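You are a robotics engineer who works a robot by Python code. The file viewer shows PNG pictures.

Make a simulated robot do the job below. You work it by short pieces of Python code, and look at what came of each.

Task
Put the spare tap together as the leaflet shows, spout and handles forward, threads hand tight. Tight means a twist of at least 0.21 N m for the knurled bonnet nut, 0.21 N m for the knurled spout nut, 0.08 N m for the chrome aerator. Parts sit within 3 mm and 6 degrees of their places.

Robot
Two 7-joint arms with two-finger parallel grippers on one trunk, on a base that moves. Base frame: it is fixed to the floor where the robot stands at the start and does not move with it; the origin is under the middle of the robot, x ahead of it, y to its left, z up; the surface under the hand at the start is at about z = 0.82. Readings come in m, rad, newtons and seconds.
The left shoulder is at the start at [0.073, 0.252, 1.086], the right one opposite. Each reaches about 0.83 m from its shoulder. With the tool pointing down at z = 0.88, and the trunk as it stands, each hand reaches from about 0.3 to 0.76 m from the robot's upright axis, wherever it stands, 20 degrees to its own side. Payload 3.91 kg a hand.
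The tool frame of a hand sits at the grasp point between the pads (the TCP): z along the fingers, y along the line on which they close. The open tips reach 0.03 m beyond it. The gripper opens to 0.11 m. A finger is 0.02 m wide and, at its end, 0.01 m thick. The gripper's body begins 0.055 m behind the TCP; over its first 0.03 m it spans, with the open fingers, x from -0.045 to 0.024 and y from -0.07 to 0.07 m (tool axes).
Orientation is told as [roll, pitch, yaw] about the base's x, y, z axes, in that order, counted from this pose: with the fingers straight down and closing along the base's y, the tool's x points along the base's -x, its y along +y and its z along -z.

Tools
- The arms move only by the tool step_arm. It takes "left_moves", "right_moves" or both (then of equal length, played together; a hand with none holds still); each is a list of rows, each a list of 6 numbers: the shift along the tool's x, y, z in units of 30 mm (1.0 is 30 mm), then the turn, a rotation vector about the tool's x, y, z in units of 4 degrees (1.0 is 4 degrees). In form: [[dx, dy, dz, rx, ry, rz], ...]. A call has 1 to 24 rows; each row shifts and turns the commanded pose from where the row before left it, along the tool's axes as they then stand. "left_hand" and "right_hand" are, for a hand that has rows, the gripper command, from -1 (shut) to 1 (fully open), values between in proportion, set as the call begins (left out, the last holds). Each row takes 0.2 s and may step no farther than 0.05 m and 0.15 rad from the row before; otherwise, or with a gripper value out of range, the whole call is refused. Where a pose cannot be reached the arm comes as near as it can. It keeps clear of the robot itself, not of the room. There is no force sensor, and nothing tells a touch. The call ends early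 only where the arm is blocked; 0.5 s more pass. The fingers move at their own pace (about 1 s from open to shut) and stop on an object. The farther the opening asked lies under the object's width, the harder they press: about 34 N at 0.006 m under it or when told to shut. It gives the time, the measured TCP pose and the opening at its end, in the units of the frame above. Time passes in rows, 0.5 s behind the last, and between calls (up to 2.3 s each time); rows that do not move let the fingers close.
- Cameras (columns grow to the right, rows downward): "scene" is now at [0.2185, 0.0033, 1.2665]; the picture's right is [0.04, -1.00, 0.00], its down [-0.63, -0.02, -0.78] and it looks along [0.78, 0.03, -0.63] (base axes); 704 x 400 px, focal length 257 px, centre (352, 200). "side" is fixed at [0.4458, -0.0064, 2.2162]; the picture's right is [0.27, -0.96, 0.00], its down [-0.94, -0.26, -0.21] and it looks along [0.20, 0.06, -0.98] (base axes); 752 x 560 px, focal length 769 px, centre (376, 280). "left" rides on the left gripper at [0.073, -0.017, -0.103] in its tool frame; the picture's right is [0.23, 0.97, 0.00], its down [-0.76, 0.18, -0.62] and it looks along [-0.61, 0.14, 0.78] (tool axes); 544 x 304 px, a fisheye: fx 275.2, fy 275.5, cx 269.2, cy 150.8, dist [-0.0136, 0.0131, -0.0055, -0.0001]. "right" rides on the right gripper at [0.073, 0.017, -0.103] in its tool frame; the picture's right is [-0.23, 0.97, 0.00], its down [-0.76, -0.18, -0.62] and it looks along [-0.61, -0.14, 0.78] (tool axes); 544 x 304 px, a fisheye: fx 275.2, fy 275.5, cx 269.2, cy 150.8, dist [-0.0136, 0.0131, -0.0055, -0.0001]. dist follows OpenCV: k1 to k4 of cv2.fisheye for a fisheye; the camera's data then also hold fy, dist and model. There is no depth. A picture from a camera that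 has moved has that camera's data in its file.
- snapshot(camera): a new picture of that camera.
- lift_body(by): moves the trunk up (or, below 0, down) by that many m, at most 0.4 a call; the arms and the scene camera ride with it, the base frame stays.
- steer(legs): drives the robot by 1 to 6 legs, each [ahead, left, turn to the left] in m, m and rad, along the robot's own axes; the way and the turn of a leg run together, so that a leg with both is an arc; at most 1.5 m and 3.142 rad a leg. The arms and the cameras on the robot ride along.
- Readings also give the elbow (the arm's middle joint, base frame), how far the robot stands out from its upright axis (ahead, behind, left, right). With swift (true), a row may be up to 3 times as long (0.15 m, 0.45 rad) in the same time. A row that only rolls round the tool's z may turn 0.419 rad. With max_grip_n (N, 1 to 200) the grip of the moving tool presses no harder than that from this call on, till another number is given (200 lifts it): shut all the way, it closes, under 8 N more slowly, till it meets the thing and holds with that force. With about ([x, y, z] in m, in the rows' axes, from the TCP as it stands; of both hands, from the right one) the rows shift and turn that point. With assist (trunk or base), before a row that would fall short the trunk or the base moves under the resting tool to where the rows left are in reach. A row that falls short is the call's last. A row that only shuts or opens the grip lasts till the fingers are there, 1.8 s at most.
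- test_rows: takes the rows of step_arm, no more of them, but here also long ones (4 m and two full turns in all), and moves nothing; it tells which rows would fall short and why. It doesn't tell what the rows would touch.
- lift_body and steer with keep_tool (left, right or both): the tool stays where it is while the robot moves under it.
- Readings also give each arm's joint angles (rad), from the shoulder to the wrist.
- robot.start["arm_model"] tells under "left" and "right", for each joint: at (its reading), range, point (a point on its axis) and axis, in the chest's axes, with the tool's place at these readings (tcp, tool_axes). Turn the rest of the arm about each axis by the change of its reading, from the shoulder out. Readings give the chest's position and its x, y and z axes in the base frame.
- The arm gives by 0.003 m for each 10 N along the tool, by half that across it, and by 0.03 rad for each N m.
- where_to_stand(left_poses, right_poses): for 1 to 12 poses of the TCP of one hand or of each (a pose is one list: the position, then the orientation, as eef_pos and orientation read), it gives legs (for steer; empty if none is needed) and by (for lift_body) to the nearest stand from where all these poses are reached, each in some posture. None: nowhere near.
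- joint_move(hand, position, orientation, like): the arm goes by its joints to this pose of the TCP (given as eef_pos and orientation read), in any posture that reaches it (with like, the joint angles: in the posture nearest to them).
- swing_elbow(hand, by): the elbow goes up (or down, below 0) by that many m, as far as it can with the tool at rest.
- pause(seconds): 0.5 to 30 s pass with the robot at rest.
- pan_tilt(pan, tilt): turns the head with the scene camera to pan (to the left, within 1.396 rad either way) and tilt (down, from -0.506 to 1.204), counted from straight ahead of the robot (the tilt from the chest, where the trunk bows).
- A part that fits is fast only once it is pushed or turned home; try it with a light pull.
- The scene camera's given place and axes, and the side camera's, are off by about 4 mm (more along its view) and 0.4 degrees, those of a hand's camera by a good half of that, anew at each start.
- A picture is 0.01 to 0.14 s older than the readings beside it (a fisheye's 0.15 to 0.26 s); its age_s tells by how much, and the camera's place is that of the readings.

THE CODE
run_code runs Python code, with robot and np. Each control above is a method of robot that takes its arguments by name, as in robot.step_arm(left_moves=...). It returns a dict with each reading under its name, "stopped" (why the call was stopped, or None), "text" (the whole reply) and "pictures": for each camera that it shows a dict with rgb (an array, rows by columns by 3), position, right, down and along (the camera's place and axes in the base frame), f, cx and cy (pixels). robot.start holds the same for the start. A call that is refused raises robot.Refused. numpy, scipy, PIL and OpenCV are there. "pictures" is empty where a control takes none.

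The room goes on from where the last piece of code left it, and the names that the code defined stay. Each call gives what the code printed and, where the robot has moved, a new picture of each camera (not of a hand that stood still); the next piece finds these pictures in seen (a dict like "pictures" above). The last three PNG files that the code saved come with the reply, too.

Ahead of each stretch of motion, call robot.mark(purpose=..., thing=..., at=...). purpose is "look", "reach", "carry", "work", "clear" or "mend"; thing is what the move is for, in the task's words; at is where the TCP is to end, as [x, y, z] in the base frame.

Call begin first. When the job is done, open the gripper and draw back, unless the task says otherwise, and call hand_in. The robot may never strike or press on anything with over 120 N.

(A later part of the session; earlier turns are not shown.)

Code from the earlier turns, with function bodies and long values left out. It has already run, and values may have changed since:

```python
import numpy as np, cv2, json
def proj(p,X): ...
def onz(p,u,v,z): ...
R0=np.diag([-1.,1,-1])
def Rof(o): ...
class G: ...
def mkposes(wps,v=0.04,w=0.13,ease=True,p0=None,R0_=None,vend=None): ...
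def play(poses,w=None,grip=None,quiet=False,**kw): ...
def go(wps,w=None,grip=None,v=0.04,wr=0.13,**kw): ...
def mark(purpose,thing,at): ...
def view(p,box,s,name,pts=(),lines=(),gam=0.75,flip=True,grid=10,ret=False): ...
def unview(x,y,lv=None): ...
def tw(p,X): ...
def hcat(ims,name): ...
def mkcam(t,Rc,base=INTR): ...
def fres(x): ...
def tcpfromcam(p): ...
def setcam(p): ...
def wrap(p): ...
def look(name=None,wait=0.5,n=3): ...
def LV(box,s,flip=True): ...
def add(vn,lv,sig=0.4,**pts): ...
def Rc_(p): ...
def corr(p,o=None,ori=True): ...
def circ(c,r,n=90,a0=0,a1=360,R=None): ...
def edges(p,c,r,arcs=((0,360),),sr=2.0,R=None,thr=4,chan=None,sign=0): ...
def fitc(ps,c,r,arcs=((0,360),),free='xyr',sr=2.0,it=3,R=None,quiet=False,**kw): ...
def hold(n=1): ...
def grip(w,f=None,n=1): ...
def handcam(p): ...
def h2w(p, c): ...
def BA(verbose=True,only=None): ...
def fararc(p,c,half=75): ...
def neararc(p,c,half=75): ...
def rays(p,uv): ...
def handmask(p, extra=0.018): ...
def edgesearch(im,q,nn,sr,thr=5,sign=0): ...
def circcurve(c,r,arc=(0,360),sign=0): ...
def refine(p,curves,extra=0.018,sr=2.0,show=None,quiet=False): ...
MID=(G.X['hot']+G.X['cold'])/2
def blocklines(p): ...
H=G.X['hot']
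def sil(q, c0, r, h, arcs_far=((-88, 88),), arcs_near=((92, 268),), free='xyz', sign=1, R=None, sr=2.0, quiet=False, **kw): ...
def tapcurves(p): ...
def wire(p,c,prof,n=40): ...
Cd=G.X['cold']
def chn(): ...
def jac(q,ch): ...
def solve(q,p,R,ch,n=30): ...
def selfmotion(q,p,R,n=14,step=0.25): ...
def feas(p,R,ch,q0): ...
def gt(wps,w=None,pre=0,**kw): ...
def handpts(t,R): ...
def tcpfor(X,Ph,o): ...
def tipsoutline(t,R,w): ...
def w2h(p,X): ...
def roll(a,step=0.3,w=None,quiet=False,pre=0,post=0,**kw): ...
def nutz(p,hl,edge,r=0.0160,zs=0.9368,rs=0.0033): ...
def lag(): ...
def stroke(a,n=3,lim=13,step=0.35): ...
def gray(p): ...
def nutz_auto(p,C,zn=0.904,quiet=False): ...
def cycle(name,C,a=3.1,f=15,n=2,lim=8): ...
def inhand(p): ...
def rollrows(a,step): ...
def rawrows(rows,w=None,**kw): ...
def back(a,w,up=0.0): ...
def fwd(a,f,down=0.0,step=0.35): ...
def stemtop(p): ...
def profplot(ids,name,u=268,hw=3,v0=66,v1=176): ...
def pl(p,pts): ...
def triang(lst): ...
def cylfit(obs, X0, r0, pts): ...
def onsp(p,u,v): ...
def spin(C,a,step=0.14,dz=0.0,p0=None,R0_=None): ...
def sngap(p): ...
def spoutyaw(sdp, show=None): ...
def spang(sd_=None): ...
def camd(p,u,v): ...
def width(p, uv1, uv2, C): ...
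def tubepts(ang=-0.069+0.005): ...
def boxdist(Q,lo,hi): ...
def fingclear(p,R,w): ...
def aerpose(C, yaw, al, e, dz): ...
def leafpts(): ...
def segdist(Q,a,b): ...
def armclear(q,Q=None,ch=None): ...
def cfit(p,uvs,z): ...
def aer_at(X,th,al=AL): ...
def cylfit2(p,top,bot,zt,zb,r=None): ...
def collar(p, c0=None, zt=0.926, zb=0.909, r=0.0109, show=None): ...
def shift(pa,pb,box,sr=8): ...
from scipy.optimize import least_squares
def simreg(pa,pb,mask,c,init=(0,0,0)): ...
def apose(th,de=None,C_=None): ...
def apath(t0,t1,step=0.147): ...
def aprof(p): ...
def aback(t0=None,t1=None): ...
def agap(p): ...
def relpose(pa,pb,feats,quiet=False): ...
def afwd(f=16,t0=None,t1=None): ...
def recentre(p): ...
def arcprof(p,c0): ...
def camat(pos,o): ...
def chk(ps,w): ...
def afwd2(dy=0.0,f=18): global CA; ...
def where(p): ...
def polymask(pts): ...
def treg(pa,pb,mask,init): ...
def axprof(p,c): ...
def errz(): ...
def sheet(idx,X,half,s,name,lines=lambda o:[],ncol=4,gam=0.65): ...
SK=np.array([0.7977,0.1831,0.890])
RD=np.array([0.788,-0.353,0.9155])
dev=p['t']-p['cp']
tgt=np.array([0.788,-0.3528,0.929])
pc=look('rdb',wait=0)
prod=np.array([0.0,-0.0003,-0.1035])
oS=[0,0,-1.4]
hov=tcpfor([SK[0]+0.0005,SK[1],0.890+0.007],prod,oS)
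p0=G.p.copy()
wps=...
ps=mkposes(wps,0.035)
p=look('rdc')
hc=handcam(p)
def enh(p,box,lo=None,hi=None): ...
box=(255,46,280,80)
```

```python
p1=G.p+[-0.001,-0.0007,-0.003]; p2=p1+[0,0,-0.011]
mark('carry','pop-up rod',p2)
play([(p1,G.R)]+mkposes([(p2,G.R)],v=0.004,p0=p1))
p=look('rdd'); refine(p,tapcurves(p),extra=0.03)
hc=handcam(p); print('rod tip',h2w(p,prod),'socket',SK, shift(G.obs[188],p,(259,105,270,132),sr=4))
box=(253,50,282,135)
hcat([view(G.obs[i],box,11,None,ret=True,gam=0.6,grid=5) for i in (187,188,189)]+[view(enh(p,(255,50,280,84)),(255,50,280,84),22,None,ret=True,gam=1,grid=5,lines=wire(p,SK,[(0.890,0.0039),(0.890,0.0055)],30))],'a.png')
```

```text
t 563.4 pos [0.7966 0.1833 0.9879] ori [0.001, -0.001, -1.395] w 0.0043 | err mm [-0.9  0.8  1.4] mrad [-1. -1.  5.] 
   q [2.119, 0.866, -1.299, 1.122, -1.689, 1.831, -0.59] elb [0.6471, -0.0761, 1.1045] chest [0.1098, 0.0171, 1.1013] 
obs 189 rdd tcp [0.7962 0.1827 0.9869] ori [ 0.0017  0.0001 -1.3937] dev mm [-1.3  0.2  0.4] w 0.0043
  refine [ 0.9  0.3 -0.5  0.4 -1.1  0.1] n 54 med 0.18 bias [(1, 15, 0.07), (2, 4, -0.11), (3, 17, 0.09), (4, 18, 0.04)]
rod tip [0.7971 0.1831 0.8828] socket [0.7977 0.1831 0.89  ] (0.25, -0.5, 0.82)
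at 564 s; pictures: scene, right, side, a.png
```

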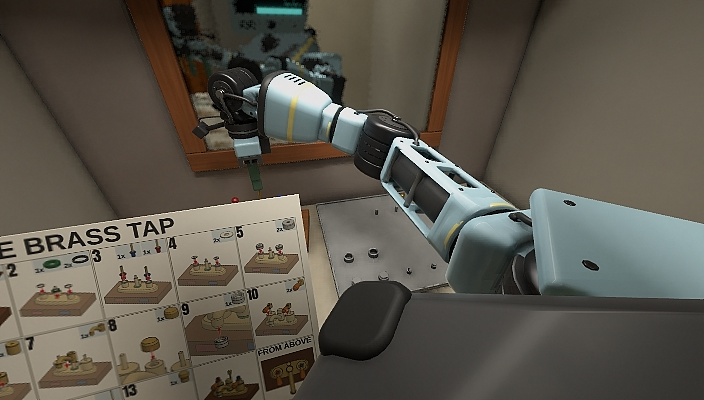

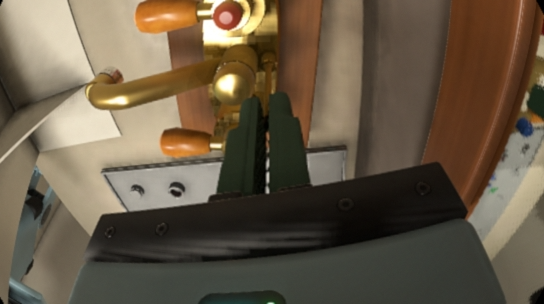

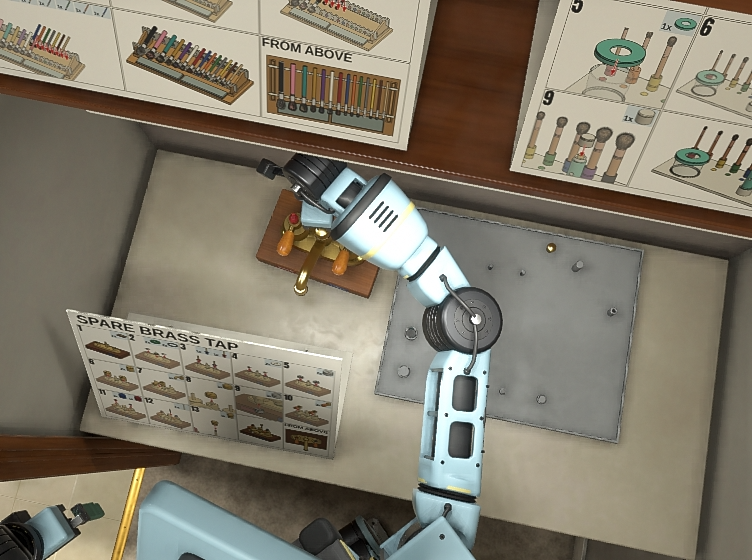

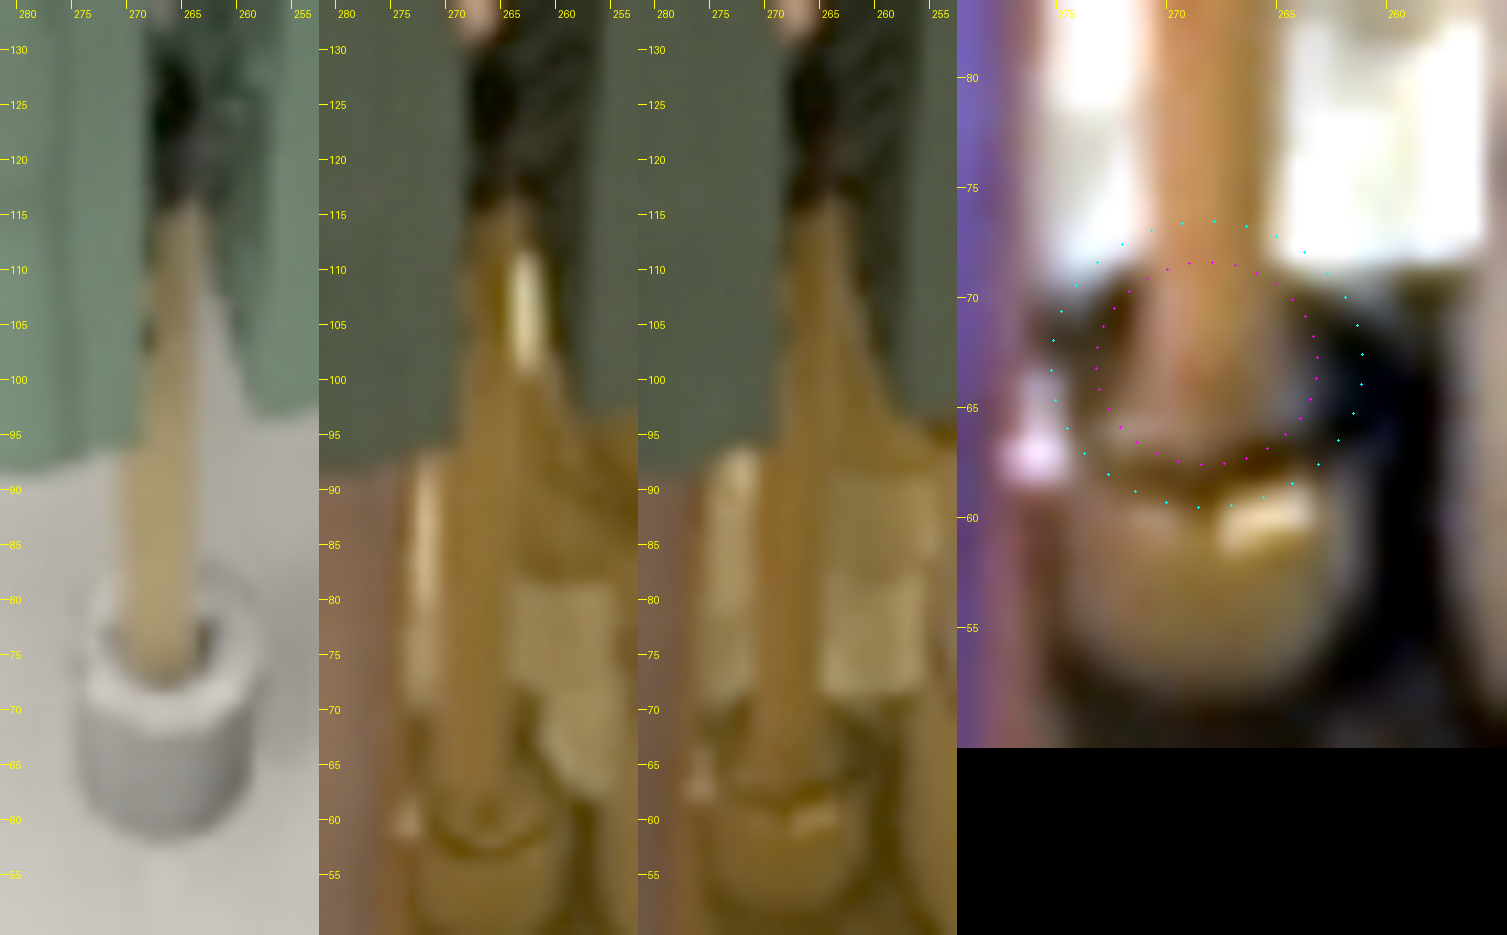

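```python
e0=errz()
mark('carry','pop-up rod',G.p+[0.0006,0,-0.016])
go([(G.p+[0.0006,0.0001,-0.016],None)],v=0.004)
p=look('rde'); refine(p,tapcurves(p),extra=0.03)
hc=handcam(p); print('rod tip',h2w(p,prod),'errz',errz(),e0, shift(G.obs[189],p,(259,105,270,132),sr=6))
box=(253,50,282,135)
hcat([view(G.obs[i],box,11,None,ret=True,gam=0.6,grid=5) for i in (189,190)],'a.png')
```

```text
t 565.4 pos [0.7973 0.183  0.9733] ori [0.001, -0.001, -1.397] w 0.0043 | err mm [-0.8  0.4  2.8] mrad [-1. -1.  3.] 
   q [2.091, 0.873, -1.3, 1.131, -1.693, 1.803, -0.588] elb [0.6512, -0.0805, 1.094] chest [0.1097, 0.017, 1.1014] 
obs 190 rde tcp [0.7971 0.184  0.9719] ori [ 0.0023  0.0027 -1.394 ] dev mm [-1.   1.4  1.4] w 0.0043
  refine [ 1.  -0.8 -0.4 -0.4 -1.2  0.1] n 52 med 0.14 bias [(1, 13, 0.04), (2, 3, 0.21), (3, 20, 0.07), (4, 16, -0.17)]
rod tip [0.7981 0.1834 0.868 ] errz 2.8000000000001357 1.4000000000000679 (0.0, 0.25, 0.99)
at 566 s; pictures: scene, right, side, a.png
```

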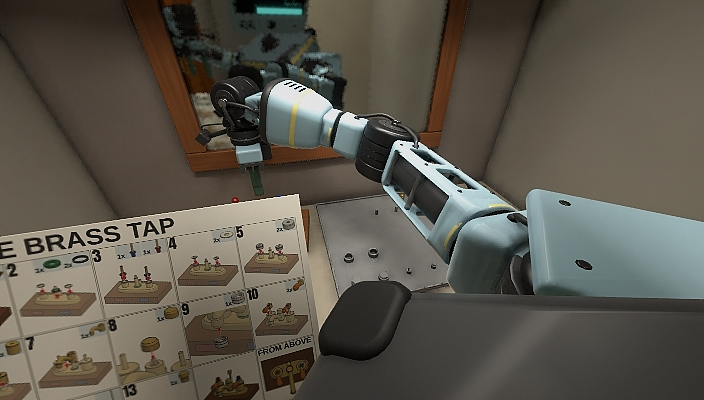

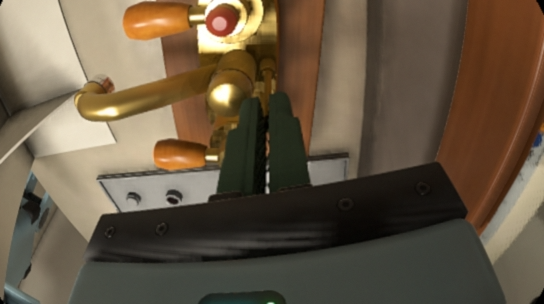

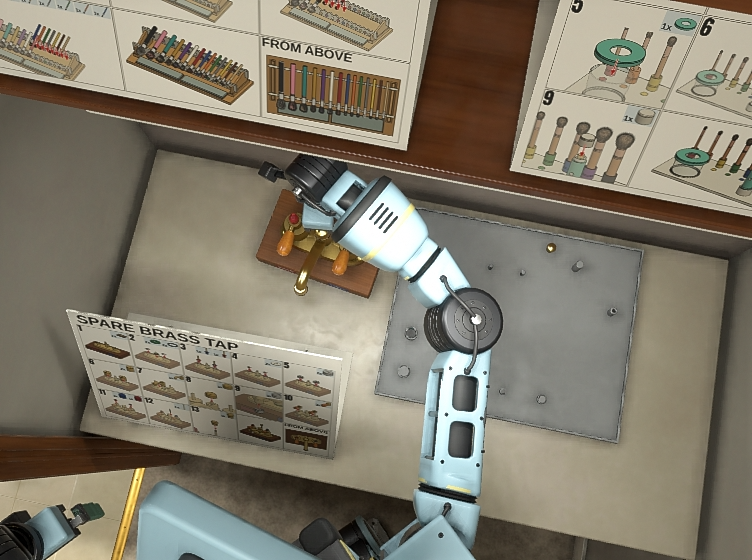

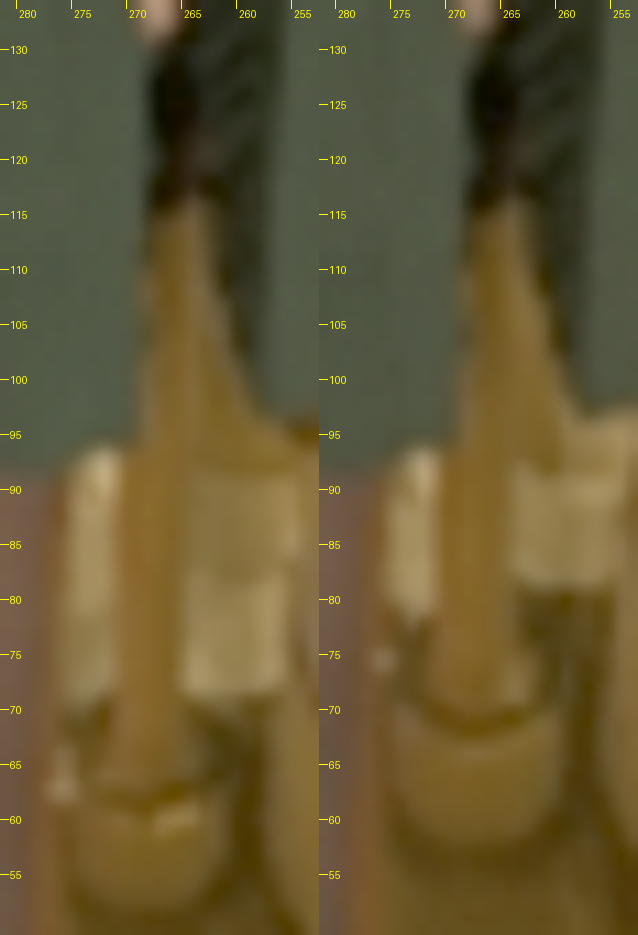

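```python
mark('work','pop-up rod',G.p+[0,0,-0.003])
play([(G.p+[0,0,-0.003],G.R)])
p=look('rdf'); refine(p,tapcurves(p),extra=0.03)
print('rod tip',h2w(p,prod),'errz',errz(), shift(G.obs[190],p,(259,105,270,132),sr=6),shift(G.obs[190],p,(200,5,245,45),sr=6))
KN=np.array([0.8758,-0.2203,0.8434])
sheet([162,163,186,187],KN-[0,0,0.008],22,9,'a.png',lines=lambda o:wire(o,KN,[(0.826,0.006),(0.836,0.009)],24))
```

```text
t 566.3 pos [0.7968 0.1828 0.9732] ori [0.005, 0.003, -1.394] w 0.0043 | err mm [-1.3  0.2  5.7] mrad [ 4. -4.  6.] 
   q [2.089, 0.874, -1.3, 1.134, -1.695, 1.801, -0.588] elb [0.6512, -0.0805, 1.094] chest [0.1083, 0.0163, 1.1007] 
obs 191 rdf tcp [0.7979 0.1838 0.9735] ori [ 0.0051  0.0014 -1.396 ] dev mm [-0.2  1.2  6. ] w 0.0043
  refine [ 0.1 -0.4 -0.9 -0.1 -0.5  0.6] n 48 med 0.26 bias [(1, 13, 0.72), (2, 1, 0.12), (3, 18, 0.2), (4, 16, -0.1)]
rod tip [0.7983 0.1836 0.8691] errz 5.700000000000038 (0.0, 0.0, 1.0) (0.5, -0.25, 0.99)
at 567 s; pictures: scene, side, a.png
```

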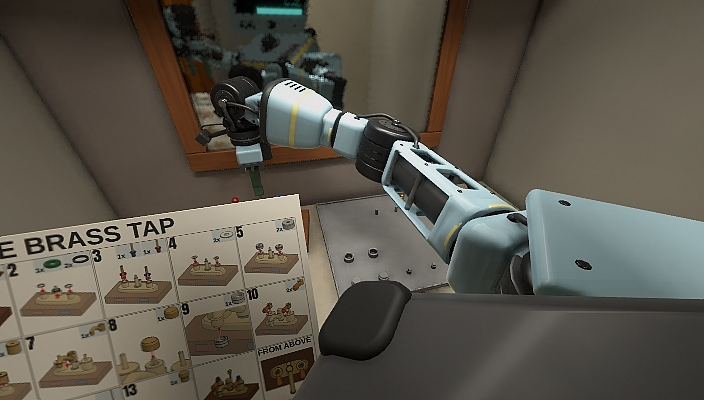

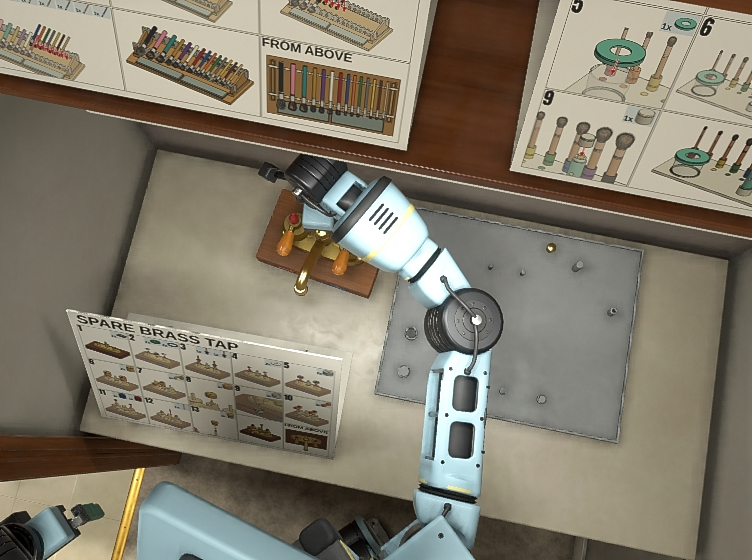

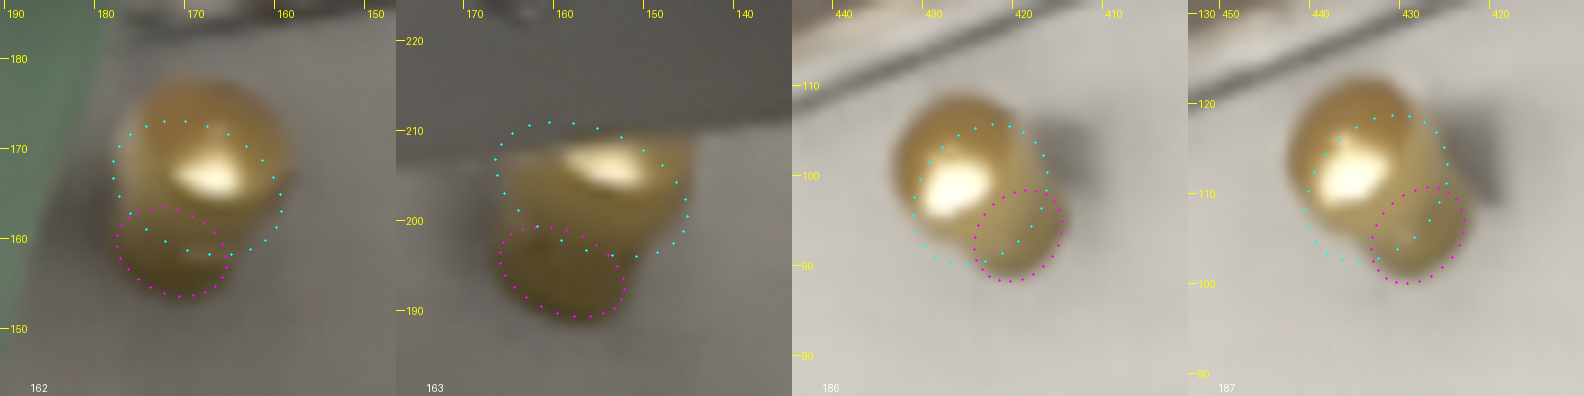

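```python
p0=G.p+[0,0,0.004]
mark('clear','pop-up rod',p0+[0,0,0.028])
play([(p0,G.R)],quiet=True)
play(hold(1)+[(p0+[0,0,0.01],G.R),(p0+[0,0,0.022],G.R),(p0+[0,0,0.028],G.R)],w=0.028,quiet=True)
p=look('rdg'); refine(p,tapcurves(p),extra=0.03)
view(p,(240,45,295,125),12,'a.png',gam=0.65,grid=5,lines=[proj(p,[[SK[0],SK[1],z] for z in np.arange(0.89,0.9576,0.00675)])]+wire(p,SK,[(0.9575,0.0025),(0.890,0.0055)],24))
```

```text
obs 192 rdg tcp [0.799  0.1833 1.0007] ori [ 0.0031  0.001  -1.3951] dev mm [0.9 0.8 1.2] w 0.0283
  refine [-0.5  0.  -0.8  0.1  0.1  0.2] n 46 med 0.26 bias [(1, 9, 0.4), (3, 17, 0.18), (4, 20, -0.11)]
at 569 s; pictures: scene, right, side, a.png
```

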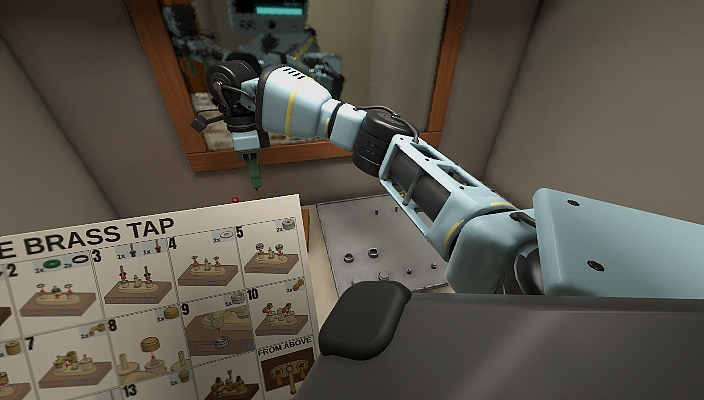

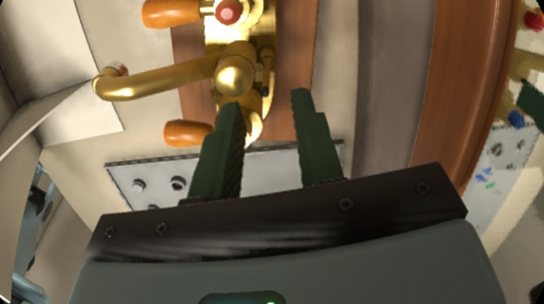

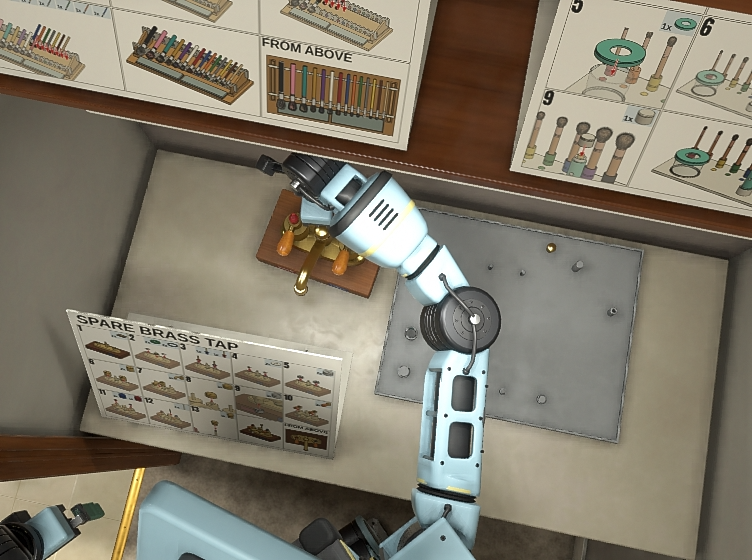

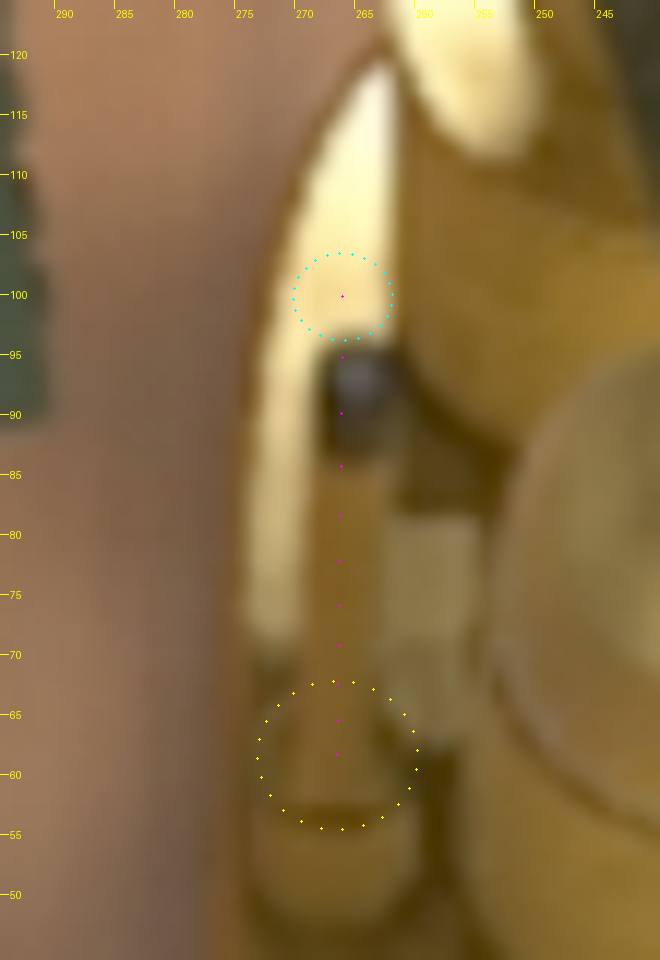

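```python
KN=np.array([0.876,-0.2203,0.840]); oK=[0,-0.13,-0.07]; RK=Rof(oK)
gk=KN-RK@np.array([0,0,0.022]); print(gk)
tgt=gk+[-0.004,0,0.032]
mark('reach','brass knob',tgt)
gt([((0.80,0.15,1.003),[0,0,-1.33]),((0.815,-0.03,0.98),[0,-0.05,-0.6]),((0.855,-0.19,0.925),[0,-0.13,-0.1]),(tgt,oK)],w=0.03)
p=look('kna')
u,v=proj(p,KN); view(p,(u-40,v-45,u+40,v+35),10,'a.png',gam=0.65,lines=wire(p,KN,[(0.826,0.0065),(0.84,0.009)],30))
sd=robot.snapshot(camera='side')['pictures']['side']
q=dict(sd); a=view(q,(295,205,350,255),16,None,ret=True,flip=False,gam=0.8,lines=[proj(sd,[[SK[0],SK[1],z] for z in (0.89,0.9475,0.9575)]),proj(sd,[[H[0],H[1],0.942],[Cd[0],Cd[1],0.942],[MID[0],MID[1],0.93]])]);a.save('b.png')
sc=robot.snapshot(camera='scene')['pictures']['scene']
view(dict(sc),(220,170,300,215),14,'c.png',flip=False,gam=0.7,lines=[proj(sc,[[SK[0],SK[1],z] for z in (0.9375,0.9475,0.9575)]),proj(sc,[[H[0],H[1],0.942],[Cd[0],Cd[1],0.942],[MID[0],MID[1],0.933]])])
```

```text
[ 0.8732 -0.2201  0.8618]
t 572.7 pos [ 0.8668 -0.2222  0.8965] ori [0.004, -0.133, -0.071] w 0.0303 | err mm [-2.4 -2.1  2.7] mrad [ 4. -3. -0.] 
   q [1.871, 1.759, -1.401, 1.374, -1.59, 1.407, -2.532] elb [0.5619, -0.3491, 1.0992] chest [0.1083, 0.0174, 1.0972] 
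obs 193 kna tcp [ 0.8678 -0.2198  0.896 ] ori [ 0.002  -0.1331 -0.0701] dev mm [-1.3  0.3  2.1] w 0.0303
at 573 s; pictures: scene, right, side, a.png, b.png, c.png
```

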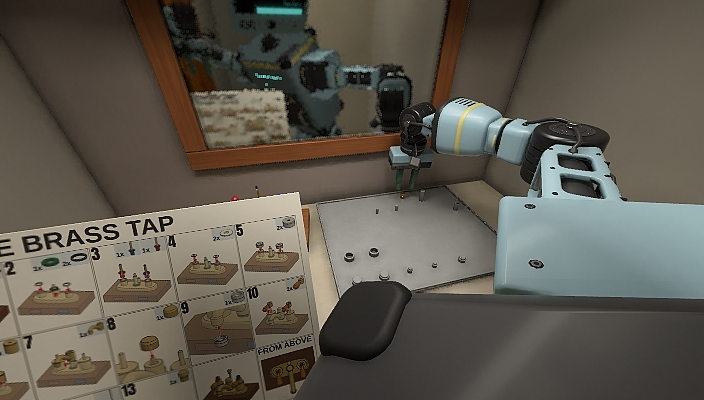

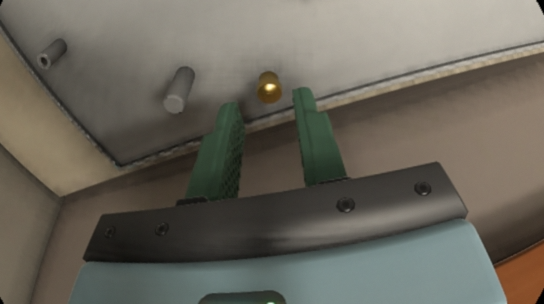

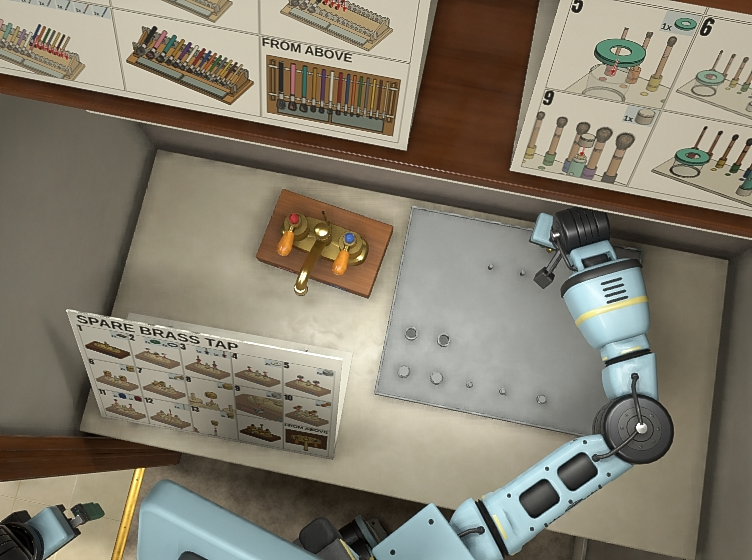

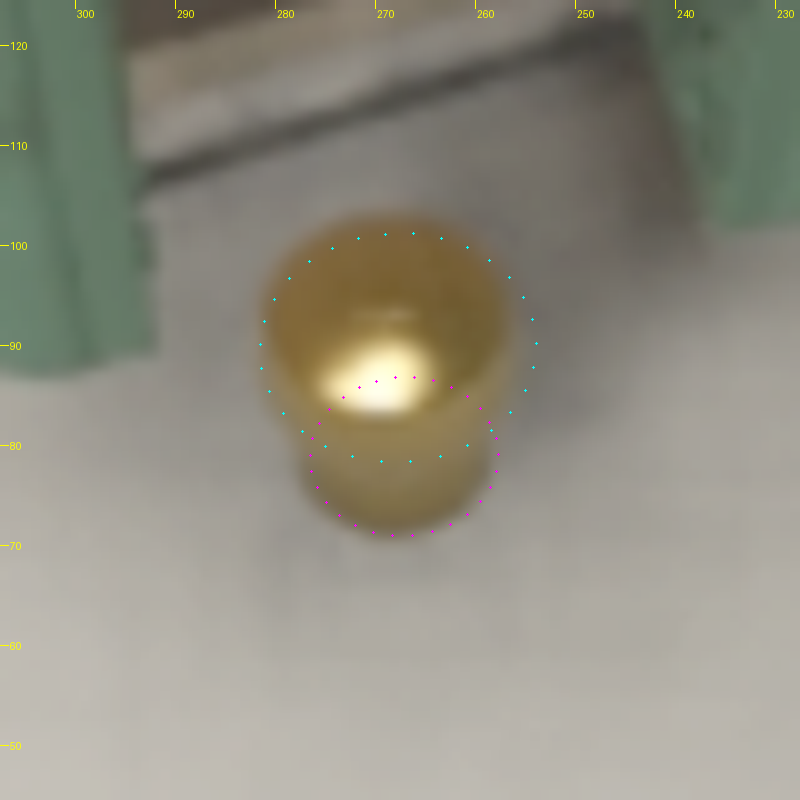

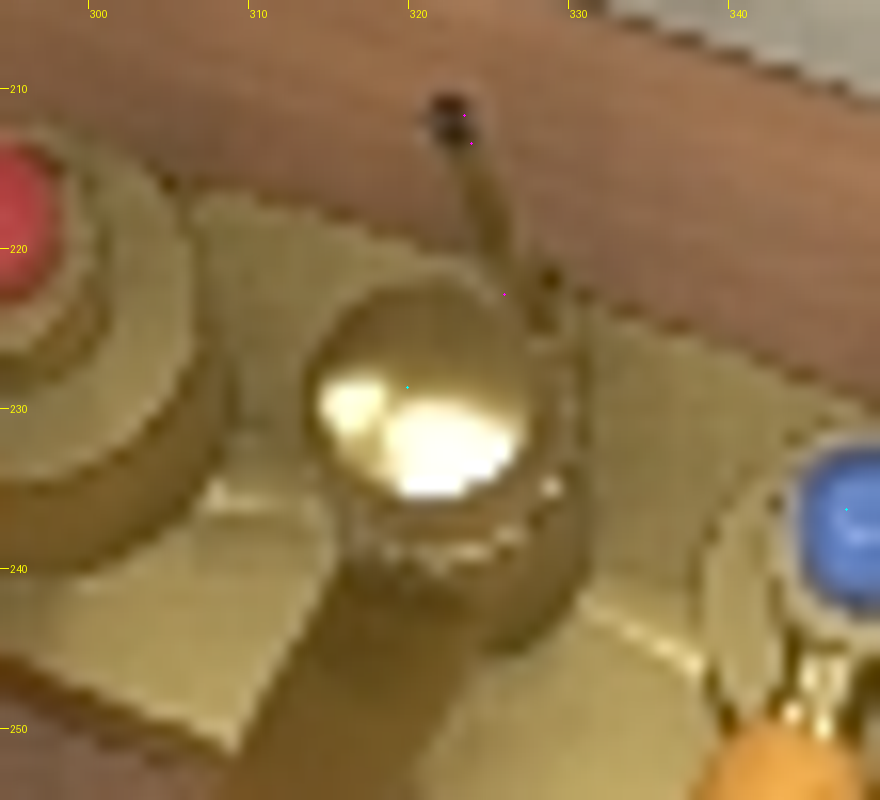

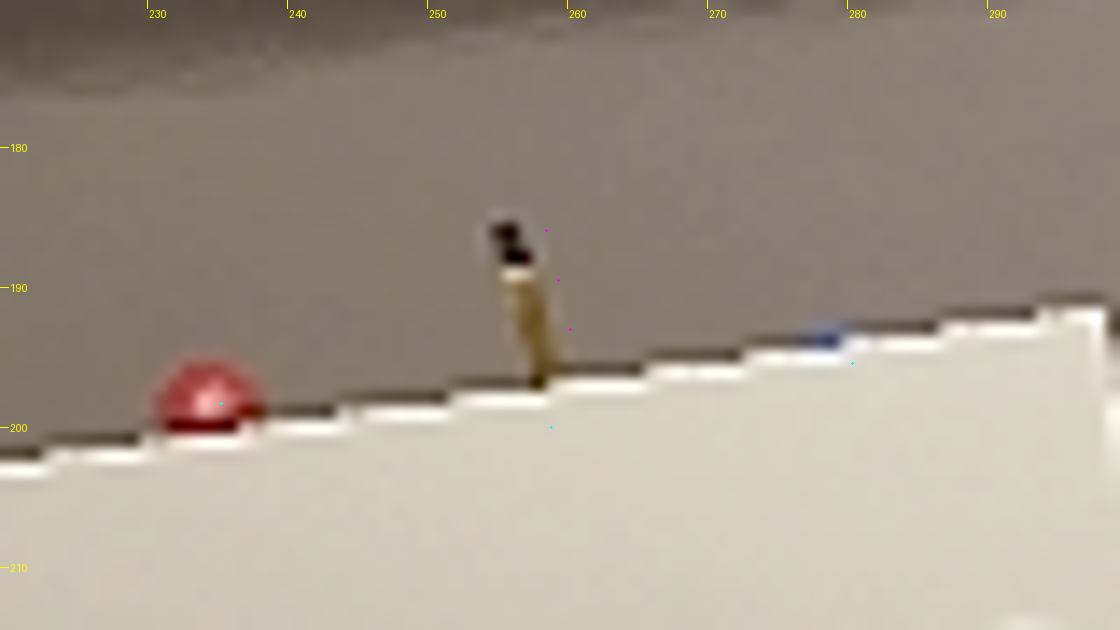

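```python
p=G.obs[193]
kb,rk=fitc(p,[KN[0],KN[1]+0.0005,0.826],0.0068,arcs=((105,255),),free='xyr')
# head silhouette as a circle facing the camera
cen=np.array([kb[0],kb[1],0.841]); d=p['position']-cen; d/=np.linalg.norm(d)
ex=np.array([1,0,0])-d[0]*d; ex/=np.linalg.norm(ex); Rf=np.stack([ex,np.cross(d,ex),d],1)
E=edges(p,cen,0.0085,((-110,110),),2.5,Rf)
s=least_squares(lambda x:np.hypot(E[:,0]-x[0],E[:,1]-x[1])-x[2],[269,91,13],loss='cauchy',f_scale=0.3); print(s.x, np.abs(s.fun).max())
for z in (0.838,0.84,0.842,0.844): print(z,onz(p,s.x[0],s.x[1],z), 'dia',2*s.x[2]/275*np.linalg.norm(p['position']-onz(p,s.x[0],s.x[1],z)))
for i,uv in ((186,(425.8,101.2)),(187,(435,114.7)),(162,(168,168.5))): print(i,triang([(p,s.x[0],s.x[1]),(G.obs[i],*uv)]))
```

```text
circle [ 0.8763 -0.2197  0.826 ] dia 13.46 n 37 med 0.09
[268.8718  90.7604  12.5448] 1.226652933897972
0.838 [ 0.8781 -0.2201  0.838 ] dia 0.016713697027420902
0.84 [ 0.8768 -0.2197  0.84  ] dia 0.0164942591265469
0.842 [ 0.8755 -0.2194  0.842 ] dia 0.016274821225672895
0.844 [ 0.8742 -0.2191  0.844 ] dia 0.016055383324798892
186 (array([ 0.8773, -0.2198,  0.8398]), [np.float64(0.31), np.float64(0.31)])
187 (array([ 0.8773, -0.2199,  0.8401]), [np.float64(0.5), np.float64(0.5)])
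162 (array([ 0.8766, -0.2199,  0.8395]), [np.float64(0.46), np.float64(0.46)])
at 573 s; pictures: none, as the robot has not moved
```

```python
p=G.obs[193]; dev=p['t']-p['cp']; G.p=G.p+np.array([-0.0016,-0.0005,0.0022])
KN=np.array([0.8764,-0.2197,0.8405])
gk=KN-RK@np.array([0,0,0.0215])
mark('reach','brass knob',gk)
go([(gk,[-0.002,-0.128,-0.07])],v=0.015,quiet=True)
grip(0.0,26)
pc=look('knb',wait=0)
kb2,rk=fitc(pc,[KN[0],KN[1],0.826],0.00673,arcs=((115,245),),free='xy')
view(pc,(235,75,300,145),12,'a.png',gam=0.6,lines=wire(pc,kb2,[(0.826,0.00673),(0.8405,0.00825)],30))
```

```text
t 575.1 pos [ 0.8756 -0.2189  0.8614] ori [0.002, -0.133, -0.071] w 0.0162 | err mm [ 2.   0.6 -0.4] mrad [ 4. -5. -0.] 
   q [1.822, 1.724, -1.463, 1.326, -1.56, 1.302, -2.543] elb [0.5711, -0.34, 1.0956] chest [0.1084, 0.0174, 1.0971] 
obs 194 knb tcp [ 0.8751 -0.2189  0.8613] ori [ 0.0034 -0.1319 -0.0712] dev mm [ 1.5  0.6 -0.5] w 0.0162
  circle [ 0.8763 -0.219   0.826 ] dia 13.46 n 32 med 0.09
at 575 s; pictures: scene, right, side, a.png
```

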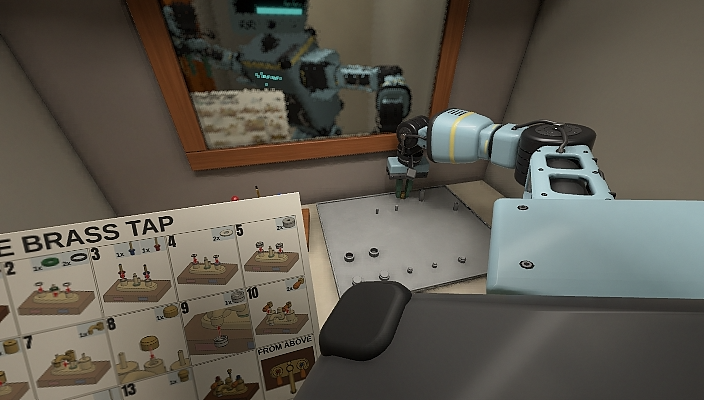

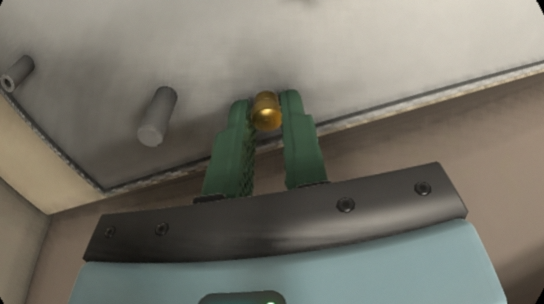

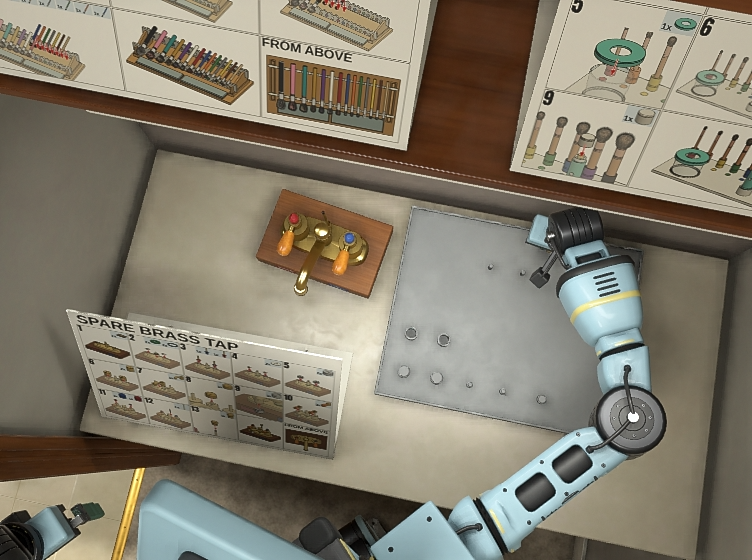

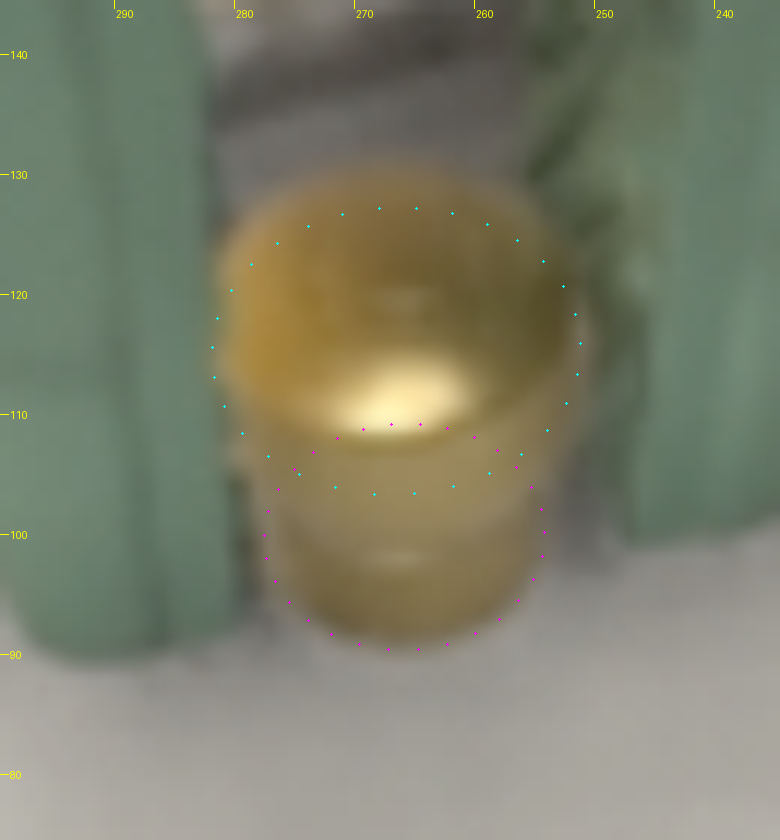

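```python
pk=R0.T@pc['Rn'].T@(kb2-pc['t']); print(pk, h2w(pc,pk))
RT=onz(G.obs[192],264.6,92.6,0.957); print('rod top',RT)
oK2=[0.002,-0.131,-0.07]
hov=tcpfor(RT+[0,0,0.008],pk,oK2); print(hov)
p0=G.p.copy()
wps=[(p0+[-0.001,0,0.012],None),(p0+[-0.006,0.003,0.04],None),((0.835,-0.10,0.965),oK2),((0.80,0.10,1.012),oK2),(hov+[0,-0.012,0.01],oK2),(hov,oK2)]
mark('carry','brass knob',hov)
gt(wps,v=0.038)
p=look('knc'); refine(p,tapcurves(p),extra=0.03)
Xk=h2w(p,pk); print('knob bottom',Xk,'rod top',RT, shift(pc,p,(255,92,278,128),sr=4))
view(p,(235,55,300,140),11,'a.png',gam=0.6,lines=wire(p,Xk,[(Xk[2],0.00673),(Xk[2]+0.0145,0.00825)],30)+wire(p,RT,[(0.957,0.0025),(0.949,0.0025)],20)+[proj(p,[RT+(RT-[SK[0],SK[1]-0.0004,0.869])*-t_ for t_ in np.arange(0,0.8,0.05)])])
```

```text
[-0.0035 -0.0002 -0.0352] [ 0.8763 -0.219   0.826 ]
rod top [0.7972 0.1878 0.957 ]
[0.7961 0.1879 1.0003]
t 578.6 pos [0.7968 0.1869 1.0009] ori [0.004, -0.133, -0.072] w 0.0162 | err mm [ 0.7 -1.   0.6] mrad [ 2. -2. -2.] 
   q [2.115, 0.876, -1.281, 1.222, -1.799, 1.82, -1.859] elb [0.6484, -0.0826, 1.1025] chest [0.1079, 0.0163, 1.1032] 
obs 195 knc tcp [0.7967 0.1891 0.9994] ori [ 0.0036 -0.1337 -0.0722] dev mm [ 0.6  1.2 -1. ] w 0.0162
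  refine [ 0.4 -0.7 -0.  -0.5 -0.3  0.2] n 75 med 0.13 bias [(0, 15, 0.01), (1, 24, 0.01), (2, 31, 0.02), (3, 5, -0.69)]
knob bottom [0.7982 0.1882 0.964 ] rod top [0.7972 0.1878 0.957 ] (-3.5, 1.25, 0.88)
at 579 s; pictures: scene, right, side, a.png
```

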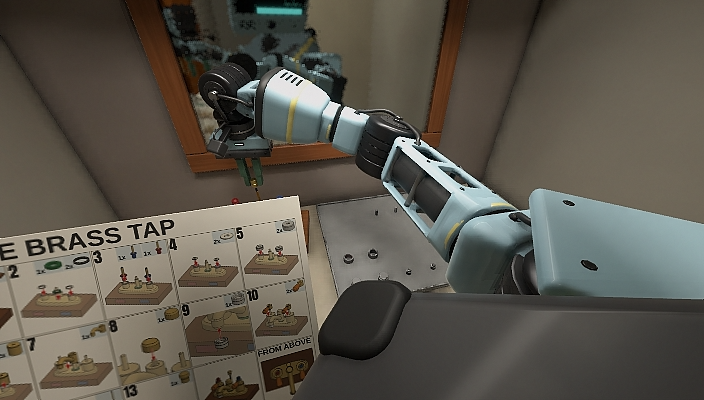

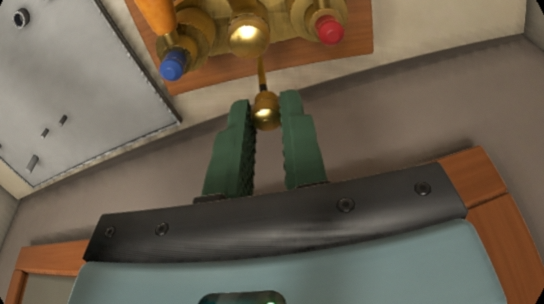

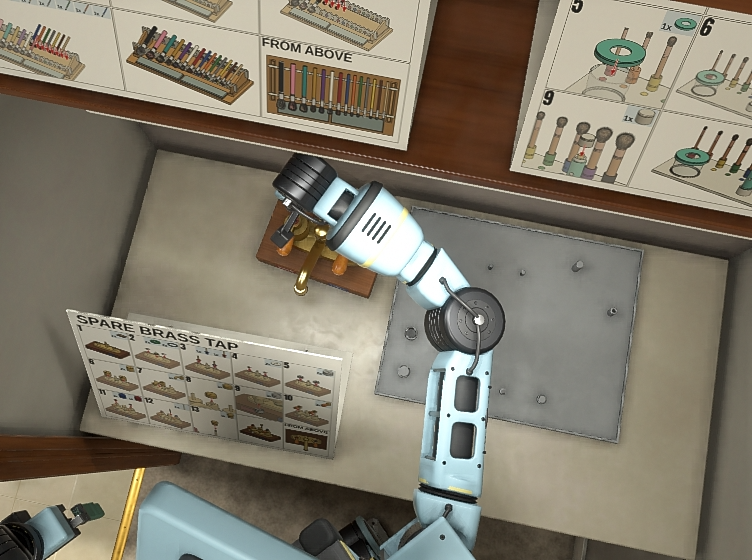

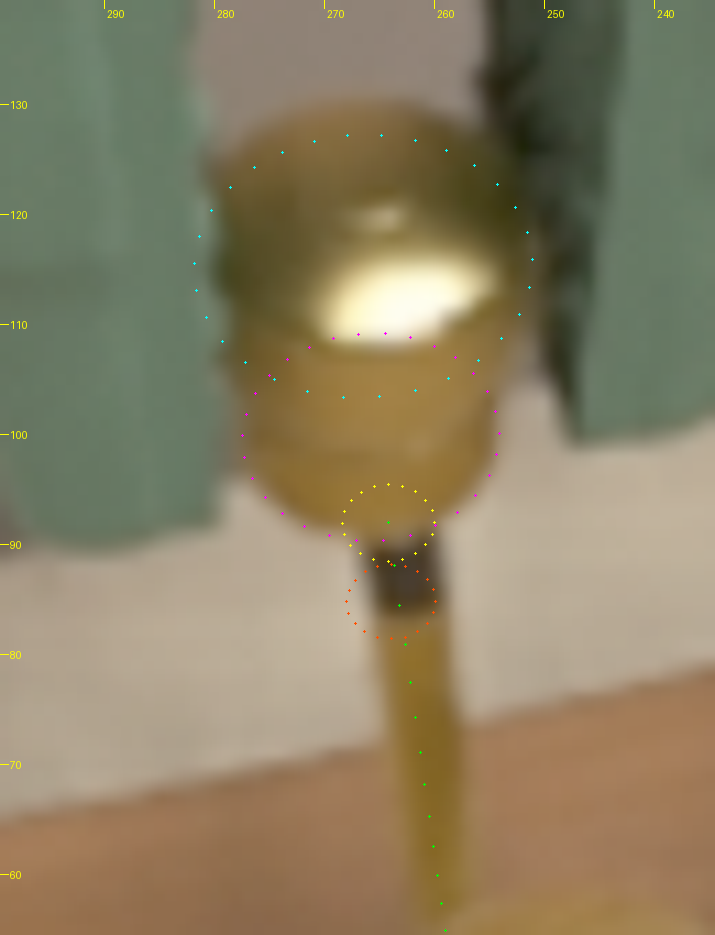

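```python
e0=errz()
p1=G.p+[-0.0006,-0.001,-0.0035]; p2=p1+[0,-0.0002,-0.0075]
mark('carry','brass knob',p2)
play([(p1,G.R)]+mkposes([(p2,G.R)],v=0.003,p0=p1))
p=look('knd'); refine(p,tapcurves(p),extra=0.03)
Xk=h2w(p,pk); print('knob bottom',Xk,'errz',errz(),e0)
hcat([view(G.obs[i],(240,55,295,140),10,None,ret=True,gam=0.6) for i in (195,196)],'a.png')
```

```text
t 580.4 pos [0.7959 0.1865 0.989 ] ori [0.002, -0.133, -0.071] w 0.0162 | err mm [ 0.4 -0.2 -0.3] mrad [-0. -2. -1.] 
   q [2.093, 0.885, -1.283, 1.239, -1.801, 1.799, -1.85] elb [0.6501, -0.0824, 1.1017] chest [0.1079, 0.0163, 1.1032] 
obs 196 knd tcp [0.7959 0.1865 0.9883] ori [ 0.0022 -0.1337 -0.0707] dev mm [ 0.4 -0.2 -1. ] w 0.0162
  refine [ 0.1  0.7 -0.9  1.8  0.1  0.1] n 78 med 0.1 bias [(0, 17, 0.05), (1, 22, 0.03), (2, 32, 0.09), (3, 7, -0.13)]
knob bottom [0.7972 0.1871 0.9521] errz -0.14283086052369054 0.4571691394763544
at 581 s; pictures: scene, right, side, a.png
```

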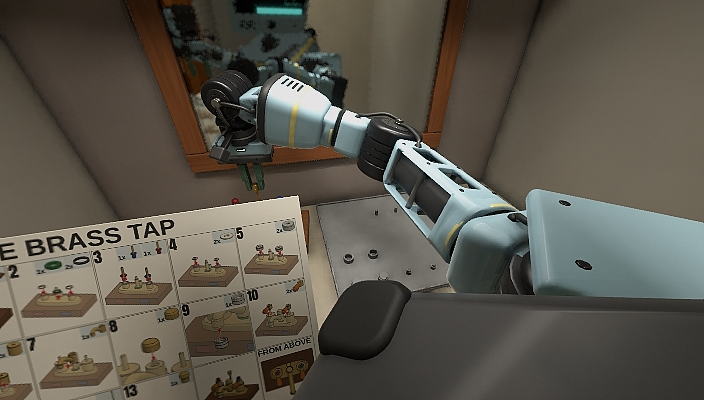

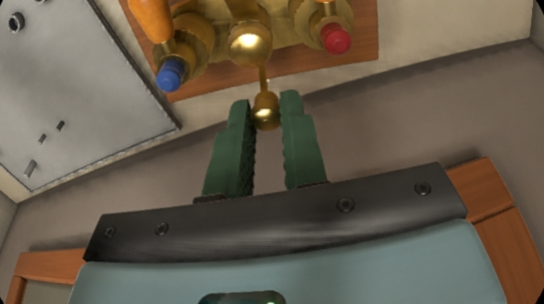

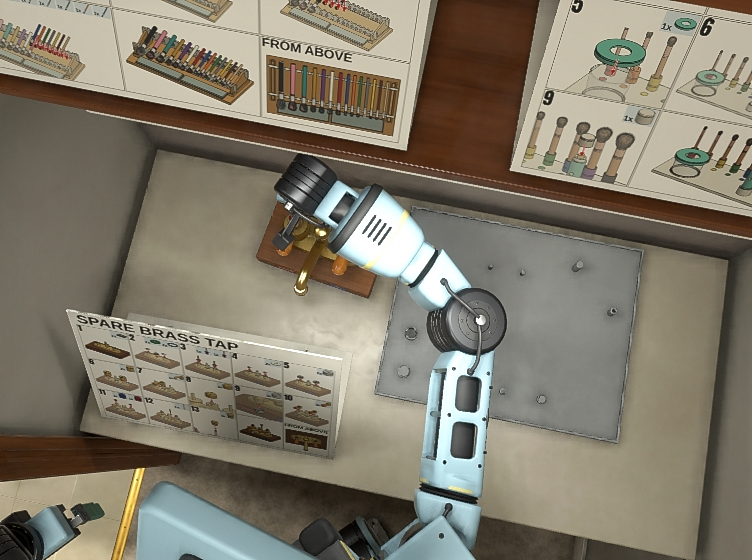

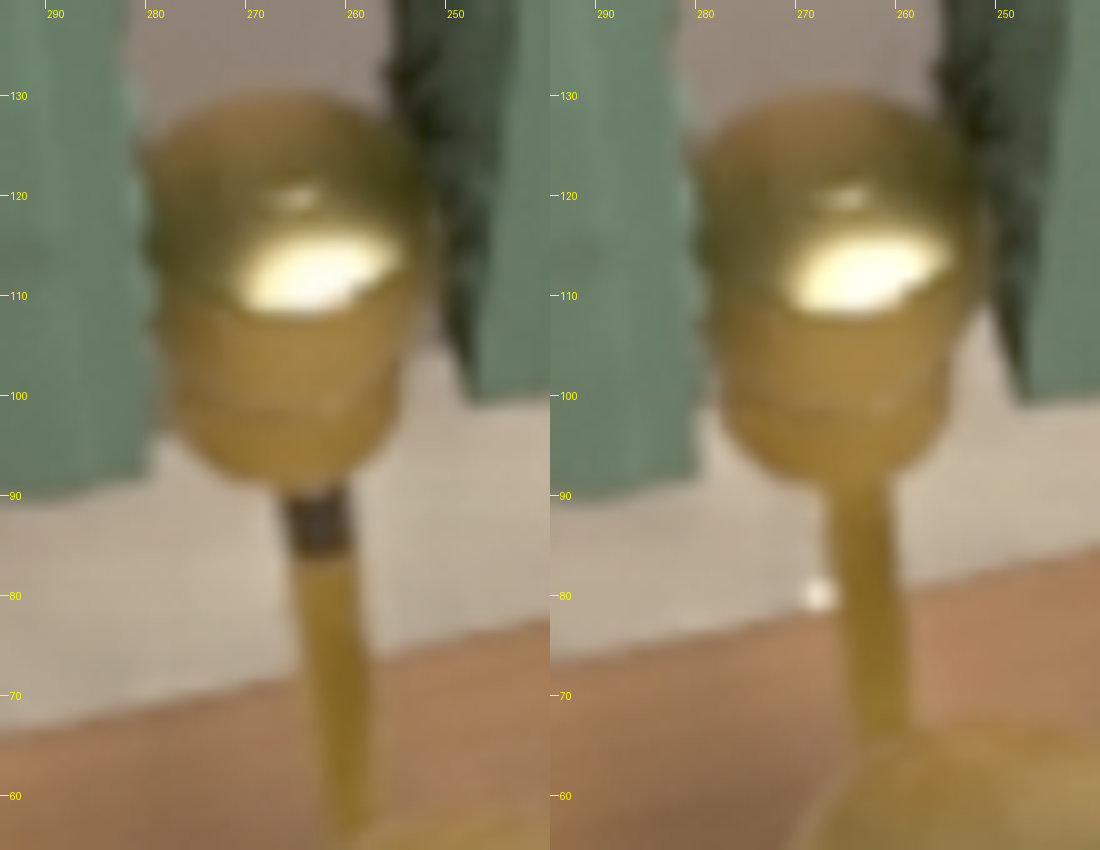

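```python
p1=G.p+[0.0005,-0.0039,-0.001]; p2=p1+[0,0,-0.007]
mark('carry','brass knob',p2)
play(mkposes([(p1,G.R),(p2,G.R)],v=0.0025))
p=look('kne'); refine(p,tapcurves(p),extra=0.03)
Xk=h2w(p,pk); print('knob bottom',Xk,'errz',errz(),e0)
hcat([view(G.obs[i],(240,55,295,140),10,None,ret=True,gam=0.6) for i in (196,197)],'a.png')
```

```text
t 582.4 pos [0.7961 0.1842 0.9872] ori [0.005, -0.137, -0.072] w 0.0162 | err mm [0.1 1.4 5.9] mrad [ 3. -6. -2.] 
   q [2.084, 0.897, -1.281, 1.253, -1.803, 1.794, -1.848] elb [0.6511, -0.0893, 1.0959] chest [0.1074, 0.0165, 1.1033] 
obs 197 kne tcp [0.796  0.1838 0.9855] ori [ 0.0028 -0.1381 -0.0704] dev mm [0.  1.  4.1] w 0.0162
  refine [ 0.   0.1 -0.5  1.2  0.2 -0.3] n 73 med 0.12 bias [(0, 16, -0.02), (1, 21, 0.02), (2, 30, 0.05), (3, 6, -0.31)]
knob bottom [0.7974 0.1838 0.9497] errz 5.857169139476315 0.4571691394763544
at 583 s; pictures: scene, right, side, a.png
```

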